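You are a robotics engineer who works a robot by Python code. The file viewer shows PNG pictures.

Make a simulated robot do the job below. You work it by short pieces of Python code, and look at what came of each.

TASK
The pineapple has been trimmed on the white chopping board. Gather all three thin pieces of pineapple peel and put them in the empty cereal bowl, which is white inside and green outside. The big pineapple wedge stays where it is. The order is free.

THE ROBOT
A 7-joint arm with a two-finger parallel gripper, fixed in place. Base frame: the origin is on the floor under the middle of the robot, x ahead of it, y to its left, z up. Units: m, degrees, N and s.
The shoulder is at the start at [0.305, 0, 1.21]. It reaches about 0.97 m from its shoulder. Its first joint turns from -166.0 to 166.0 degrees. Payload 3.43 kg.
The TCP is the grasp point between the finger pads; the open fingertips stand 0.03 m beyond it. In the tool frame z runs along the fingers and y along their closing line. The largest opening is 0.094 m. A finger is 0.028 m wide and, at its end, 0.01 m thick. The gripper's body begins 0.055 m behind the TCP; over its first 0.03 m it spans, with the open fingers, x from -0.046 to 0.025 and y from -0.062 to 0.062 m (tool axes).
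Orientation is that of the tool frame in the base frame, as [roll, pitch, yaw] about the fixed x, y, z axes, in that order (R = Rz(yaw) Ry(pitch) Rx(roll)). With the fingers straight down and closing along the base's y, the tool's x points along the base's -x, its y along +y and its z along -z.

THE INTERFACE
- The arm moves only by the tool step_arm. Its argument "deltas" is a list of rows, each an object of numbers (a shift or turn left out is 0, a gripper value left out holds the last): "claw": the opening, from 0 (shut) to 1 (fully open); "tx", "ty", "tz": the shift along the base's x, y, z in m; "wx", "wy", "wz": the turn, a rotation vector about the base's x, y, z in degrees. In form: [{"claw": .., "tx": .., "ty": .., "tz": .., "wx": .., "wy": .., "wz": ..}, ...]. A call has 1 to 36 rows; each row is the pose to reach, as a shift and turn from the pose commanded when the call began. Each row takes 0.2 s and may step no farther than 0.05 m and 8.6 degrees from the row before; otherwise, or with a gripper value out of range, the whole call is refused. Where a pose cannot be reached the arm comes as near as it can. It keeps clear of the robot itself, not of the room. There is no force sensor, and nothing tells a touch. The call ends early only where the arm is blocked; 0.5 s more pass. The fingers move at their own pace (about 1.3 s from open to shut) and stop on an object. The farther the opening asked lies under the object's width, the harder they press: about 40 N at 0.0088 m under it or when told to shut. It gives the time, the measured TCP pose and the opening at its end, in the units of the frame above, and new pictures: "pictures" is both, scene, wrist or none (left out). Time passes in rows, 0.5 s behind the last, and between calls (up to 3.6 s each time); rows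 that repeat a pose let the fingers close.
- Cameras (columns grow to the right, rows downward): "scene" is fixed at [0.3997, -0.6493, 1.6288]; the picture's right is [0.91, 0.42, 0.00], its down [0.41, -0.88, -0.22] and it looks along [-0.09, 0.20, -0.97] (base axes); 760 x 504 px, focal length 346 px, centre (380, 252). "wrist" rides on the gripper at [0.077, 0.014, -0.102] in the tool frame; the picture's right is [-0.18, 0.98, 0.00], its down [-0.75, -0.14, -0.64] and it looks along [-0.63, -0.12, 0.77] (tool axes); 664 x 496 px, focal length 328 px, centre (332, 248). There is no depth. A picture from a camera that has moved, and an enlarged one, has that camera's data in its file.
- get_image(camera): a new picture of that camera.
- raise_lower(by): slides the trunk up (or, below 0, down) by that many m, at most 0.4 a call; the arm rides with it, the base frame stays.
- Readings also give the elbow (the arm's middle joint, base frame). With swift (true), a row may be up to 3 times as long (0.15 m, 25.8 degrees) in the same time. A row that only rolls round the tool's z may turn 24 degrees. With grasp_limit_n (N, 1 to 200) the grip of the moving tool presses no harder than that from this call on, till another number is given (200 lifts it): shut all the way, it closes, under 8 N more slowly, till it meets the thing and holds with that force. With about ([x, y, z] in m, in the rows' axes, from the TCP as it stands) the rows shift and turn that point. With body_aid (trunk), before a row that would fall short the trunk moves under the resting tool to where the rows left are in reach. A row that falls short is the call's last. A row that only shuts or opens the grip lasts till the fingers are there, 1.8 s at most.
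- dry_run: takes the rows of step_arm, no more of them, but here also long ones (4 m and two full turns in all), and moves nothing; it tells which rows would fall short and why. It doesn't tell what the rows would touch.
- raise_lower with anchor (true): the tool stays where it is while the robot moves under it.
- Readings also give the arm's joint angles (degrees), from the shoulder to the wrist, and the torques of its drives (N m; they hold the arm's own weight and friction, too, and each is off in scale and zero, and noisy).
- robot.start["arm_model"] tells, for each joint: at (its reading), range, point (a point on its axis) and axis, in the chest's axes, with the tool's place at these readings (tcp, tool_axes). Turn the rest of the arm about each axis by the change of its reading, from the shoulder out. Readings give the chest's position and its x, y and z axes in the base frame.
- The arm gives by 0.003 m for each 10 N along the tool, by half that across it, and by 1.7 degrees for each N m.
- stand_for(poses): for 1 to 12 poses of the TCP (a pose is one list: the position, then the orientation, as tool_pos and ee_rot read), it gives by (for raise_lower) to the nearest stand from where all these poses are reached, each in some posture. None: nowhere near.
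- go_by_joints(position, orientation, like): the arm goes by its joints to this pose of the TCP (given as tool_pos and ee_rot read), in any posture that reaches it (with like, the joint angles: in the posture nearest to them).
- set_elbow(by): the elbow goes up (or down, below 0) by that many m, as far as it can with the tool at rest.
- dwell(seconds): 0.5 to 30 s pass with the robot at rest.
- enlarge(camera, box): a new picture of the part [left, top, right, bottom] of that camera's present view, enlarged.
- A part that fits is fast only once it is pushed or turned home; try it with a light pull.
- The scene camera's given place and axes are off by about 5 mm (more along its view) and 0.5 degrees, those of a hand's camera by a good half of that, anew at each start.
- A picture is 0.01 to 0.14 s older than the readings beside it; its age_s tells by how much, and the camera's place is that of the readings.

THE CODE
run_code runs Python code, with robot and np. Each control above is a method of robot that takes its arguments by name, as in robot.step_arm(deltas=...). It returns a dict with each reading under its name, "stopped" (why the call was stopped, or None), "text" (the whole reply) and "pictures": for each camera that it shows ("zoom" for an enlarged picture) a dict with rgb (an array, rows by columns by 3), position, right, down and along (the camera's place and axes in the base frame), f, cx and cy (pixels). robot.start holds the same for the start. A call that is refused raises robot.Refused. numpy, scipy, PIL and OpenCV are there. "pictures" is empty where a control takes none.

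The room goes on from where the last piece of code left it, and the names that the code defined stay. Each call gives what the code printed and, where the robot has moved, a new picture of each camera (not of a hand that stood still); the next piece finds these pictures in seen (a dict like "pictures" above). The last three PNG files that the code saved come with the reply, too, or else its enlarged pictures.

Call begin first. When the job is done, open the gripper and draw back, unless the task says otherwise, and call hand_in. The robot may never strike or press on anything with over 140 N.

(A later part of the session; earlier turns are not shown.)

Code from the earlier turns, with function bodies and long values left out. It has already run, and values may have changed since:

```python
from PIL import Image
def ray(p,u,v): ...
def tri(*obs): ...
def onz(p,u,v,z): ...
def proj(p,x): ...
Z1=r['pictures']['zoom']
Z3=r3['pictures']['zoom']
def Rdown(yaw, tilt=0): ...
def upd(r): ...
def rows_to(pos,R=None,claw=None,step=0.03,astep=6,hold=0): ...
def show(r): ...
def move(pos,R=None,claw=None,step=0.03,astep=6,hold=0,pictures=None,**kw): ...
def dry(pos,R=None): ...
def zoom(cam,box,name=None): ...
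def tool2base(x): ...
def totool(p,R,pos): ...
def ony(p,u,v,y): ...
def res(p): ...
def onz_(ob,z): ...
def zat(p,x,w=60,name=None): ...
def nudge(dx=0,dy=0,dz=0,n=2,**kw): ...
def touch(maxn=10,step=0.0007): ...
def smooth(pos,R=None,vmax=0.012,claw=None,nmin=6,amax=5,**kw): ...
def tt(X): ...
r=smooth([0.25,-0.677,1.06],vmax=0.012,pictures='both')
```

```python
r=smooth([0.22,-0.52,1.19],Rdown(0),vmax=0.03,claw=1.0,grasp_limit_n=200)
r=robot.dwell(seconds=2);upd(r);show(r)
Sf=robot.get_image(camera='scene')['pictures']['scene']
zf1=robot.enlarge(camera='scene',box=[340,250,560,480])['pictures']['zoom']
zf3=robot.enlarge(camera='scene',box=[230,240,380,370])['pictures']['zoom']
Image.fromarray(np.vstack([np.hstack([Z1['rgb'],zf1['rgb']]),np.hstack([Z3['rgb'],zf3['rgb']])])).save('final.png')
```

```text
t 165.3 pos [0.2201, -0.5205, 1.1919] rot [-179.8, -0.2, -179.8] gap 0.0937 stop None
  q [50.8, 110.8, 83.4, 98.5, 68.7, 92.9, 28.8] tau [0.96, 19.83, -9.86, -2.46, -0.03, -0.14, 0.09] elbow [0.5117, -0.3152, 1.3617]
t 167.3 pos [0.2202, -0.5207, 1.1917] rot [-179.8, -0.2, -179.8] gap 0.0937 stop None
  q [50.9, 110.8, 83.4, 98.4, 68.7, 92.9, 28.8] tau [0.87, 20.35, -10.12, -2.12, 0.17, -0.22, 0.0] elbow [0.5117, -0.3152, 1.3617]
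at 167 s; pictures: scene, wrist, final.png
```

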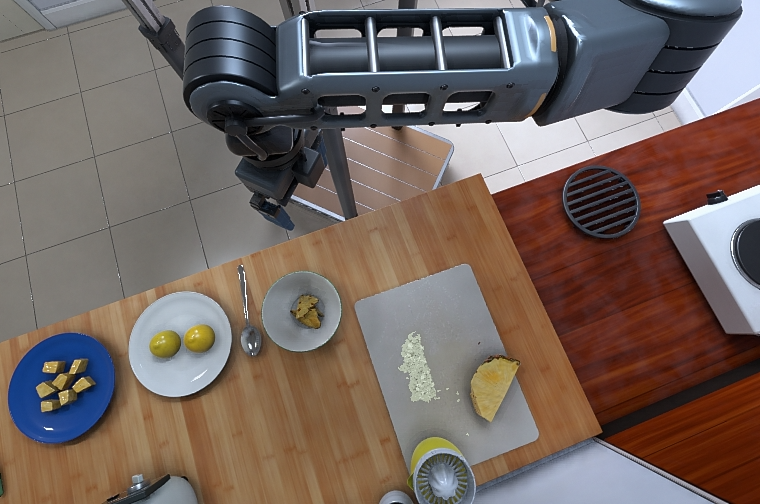

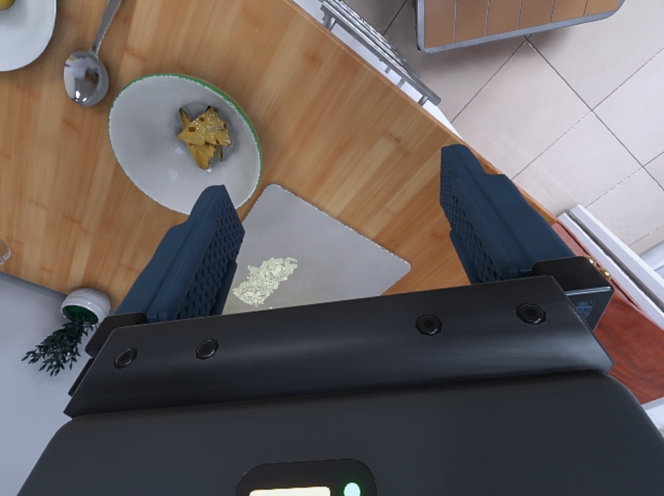

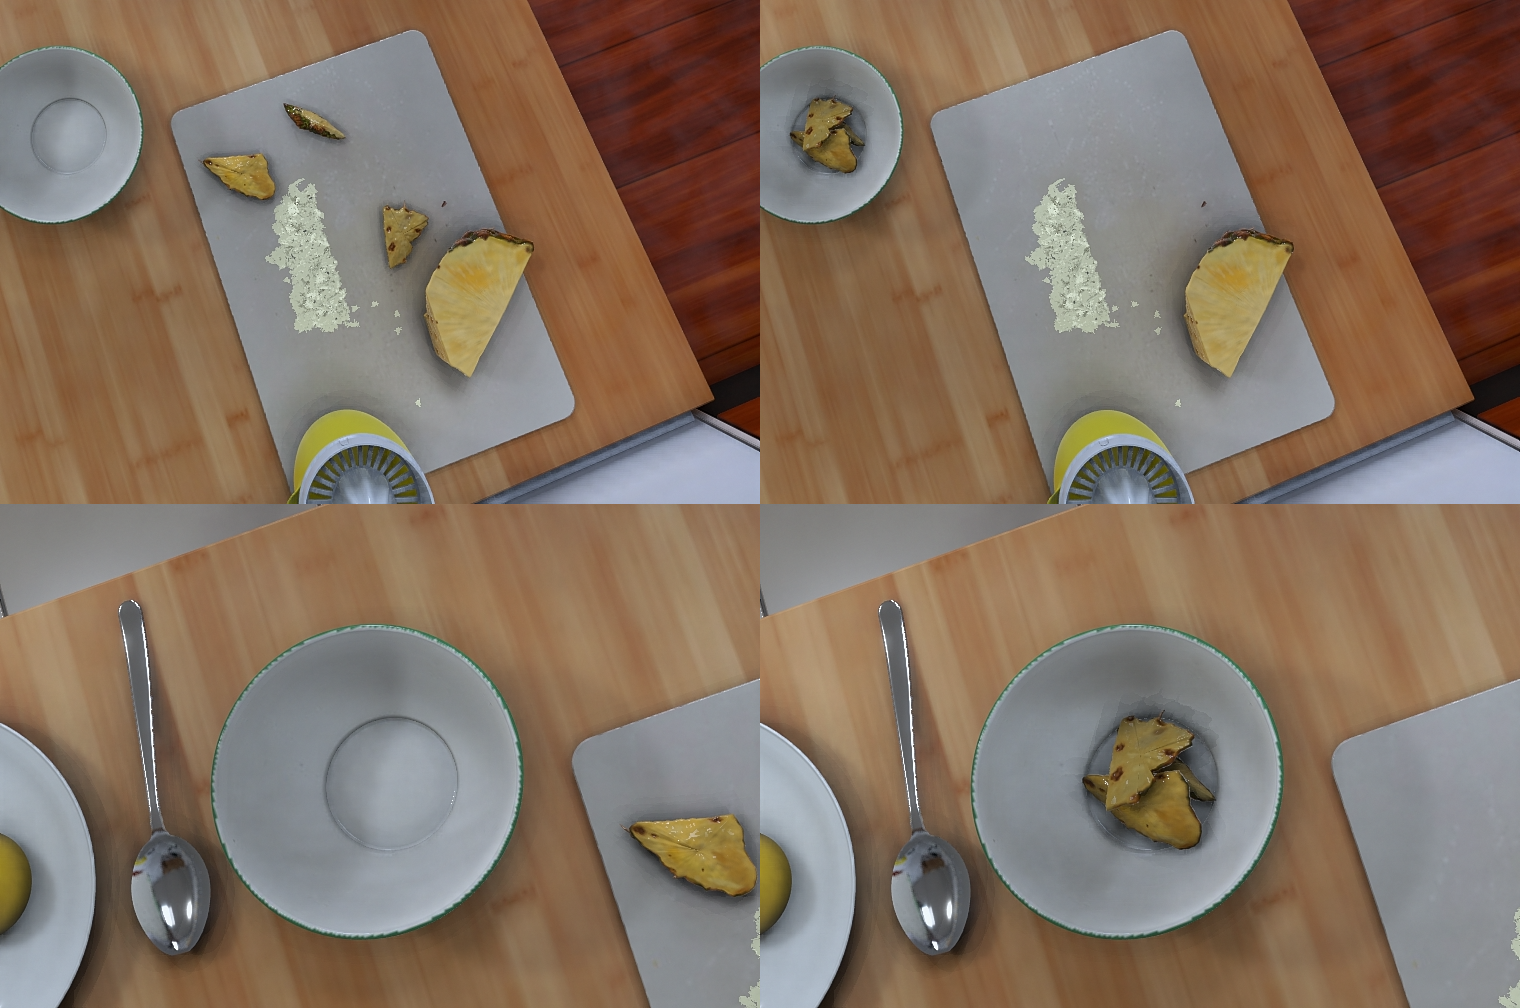

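Request:
hand_in()

```text
Handed in.
```

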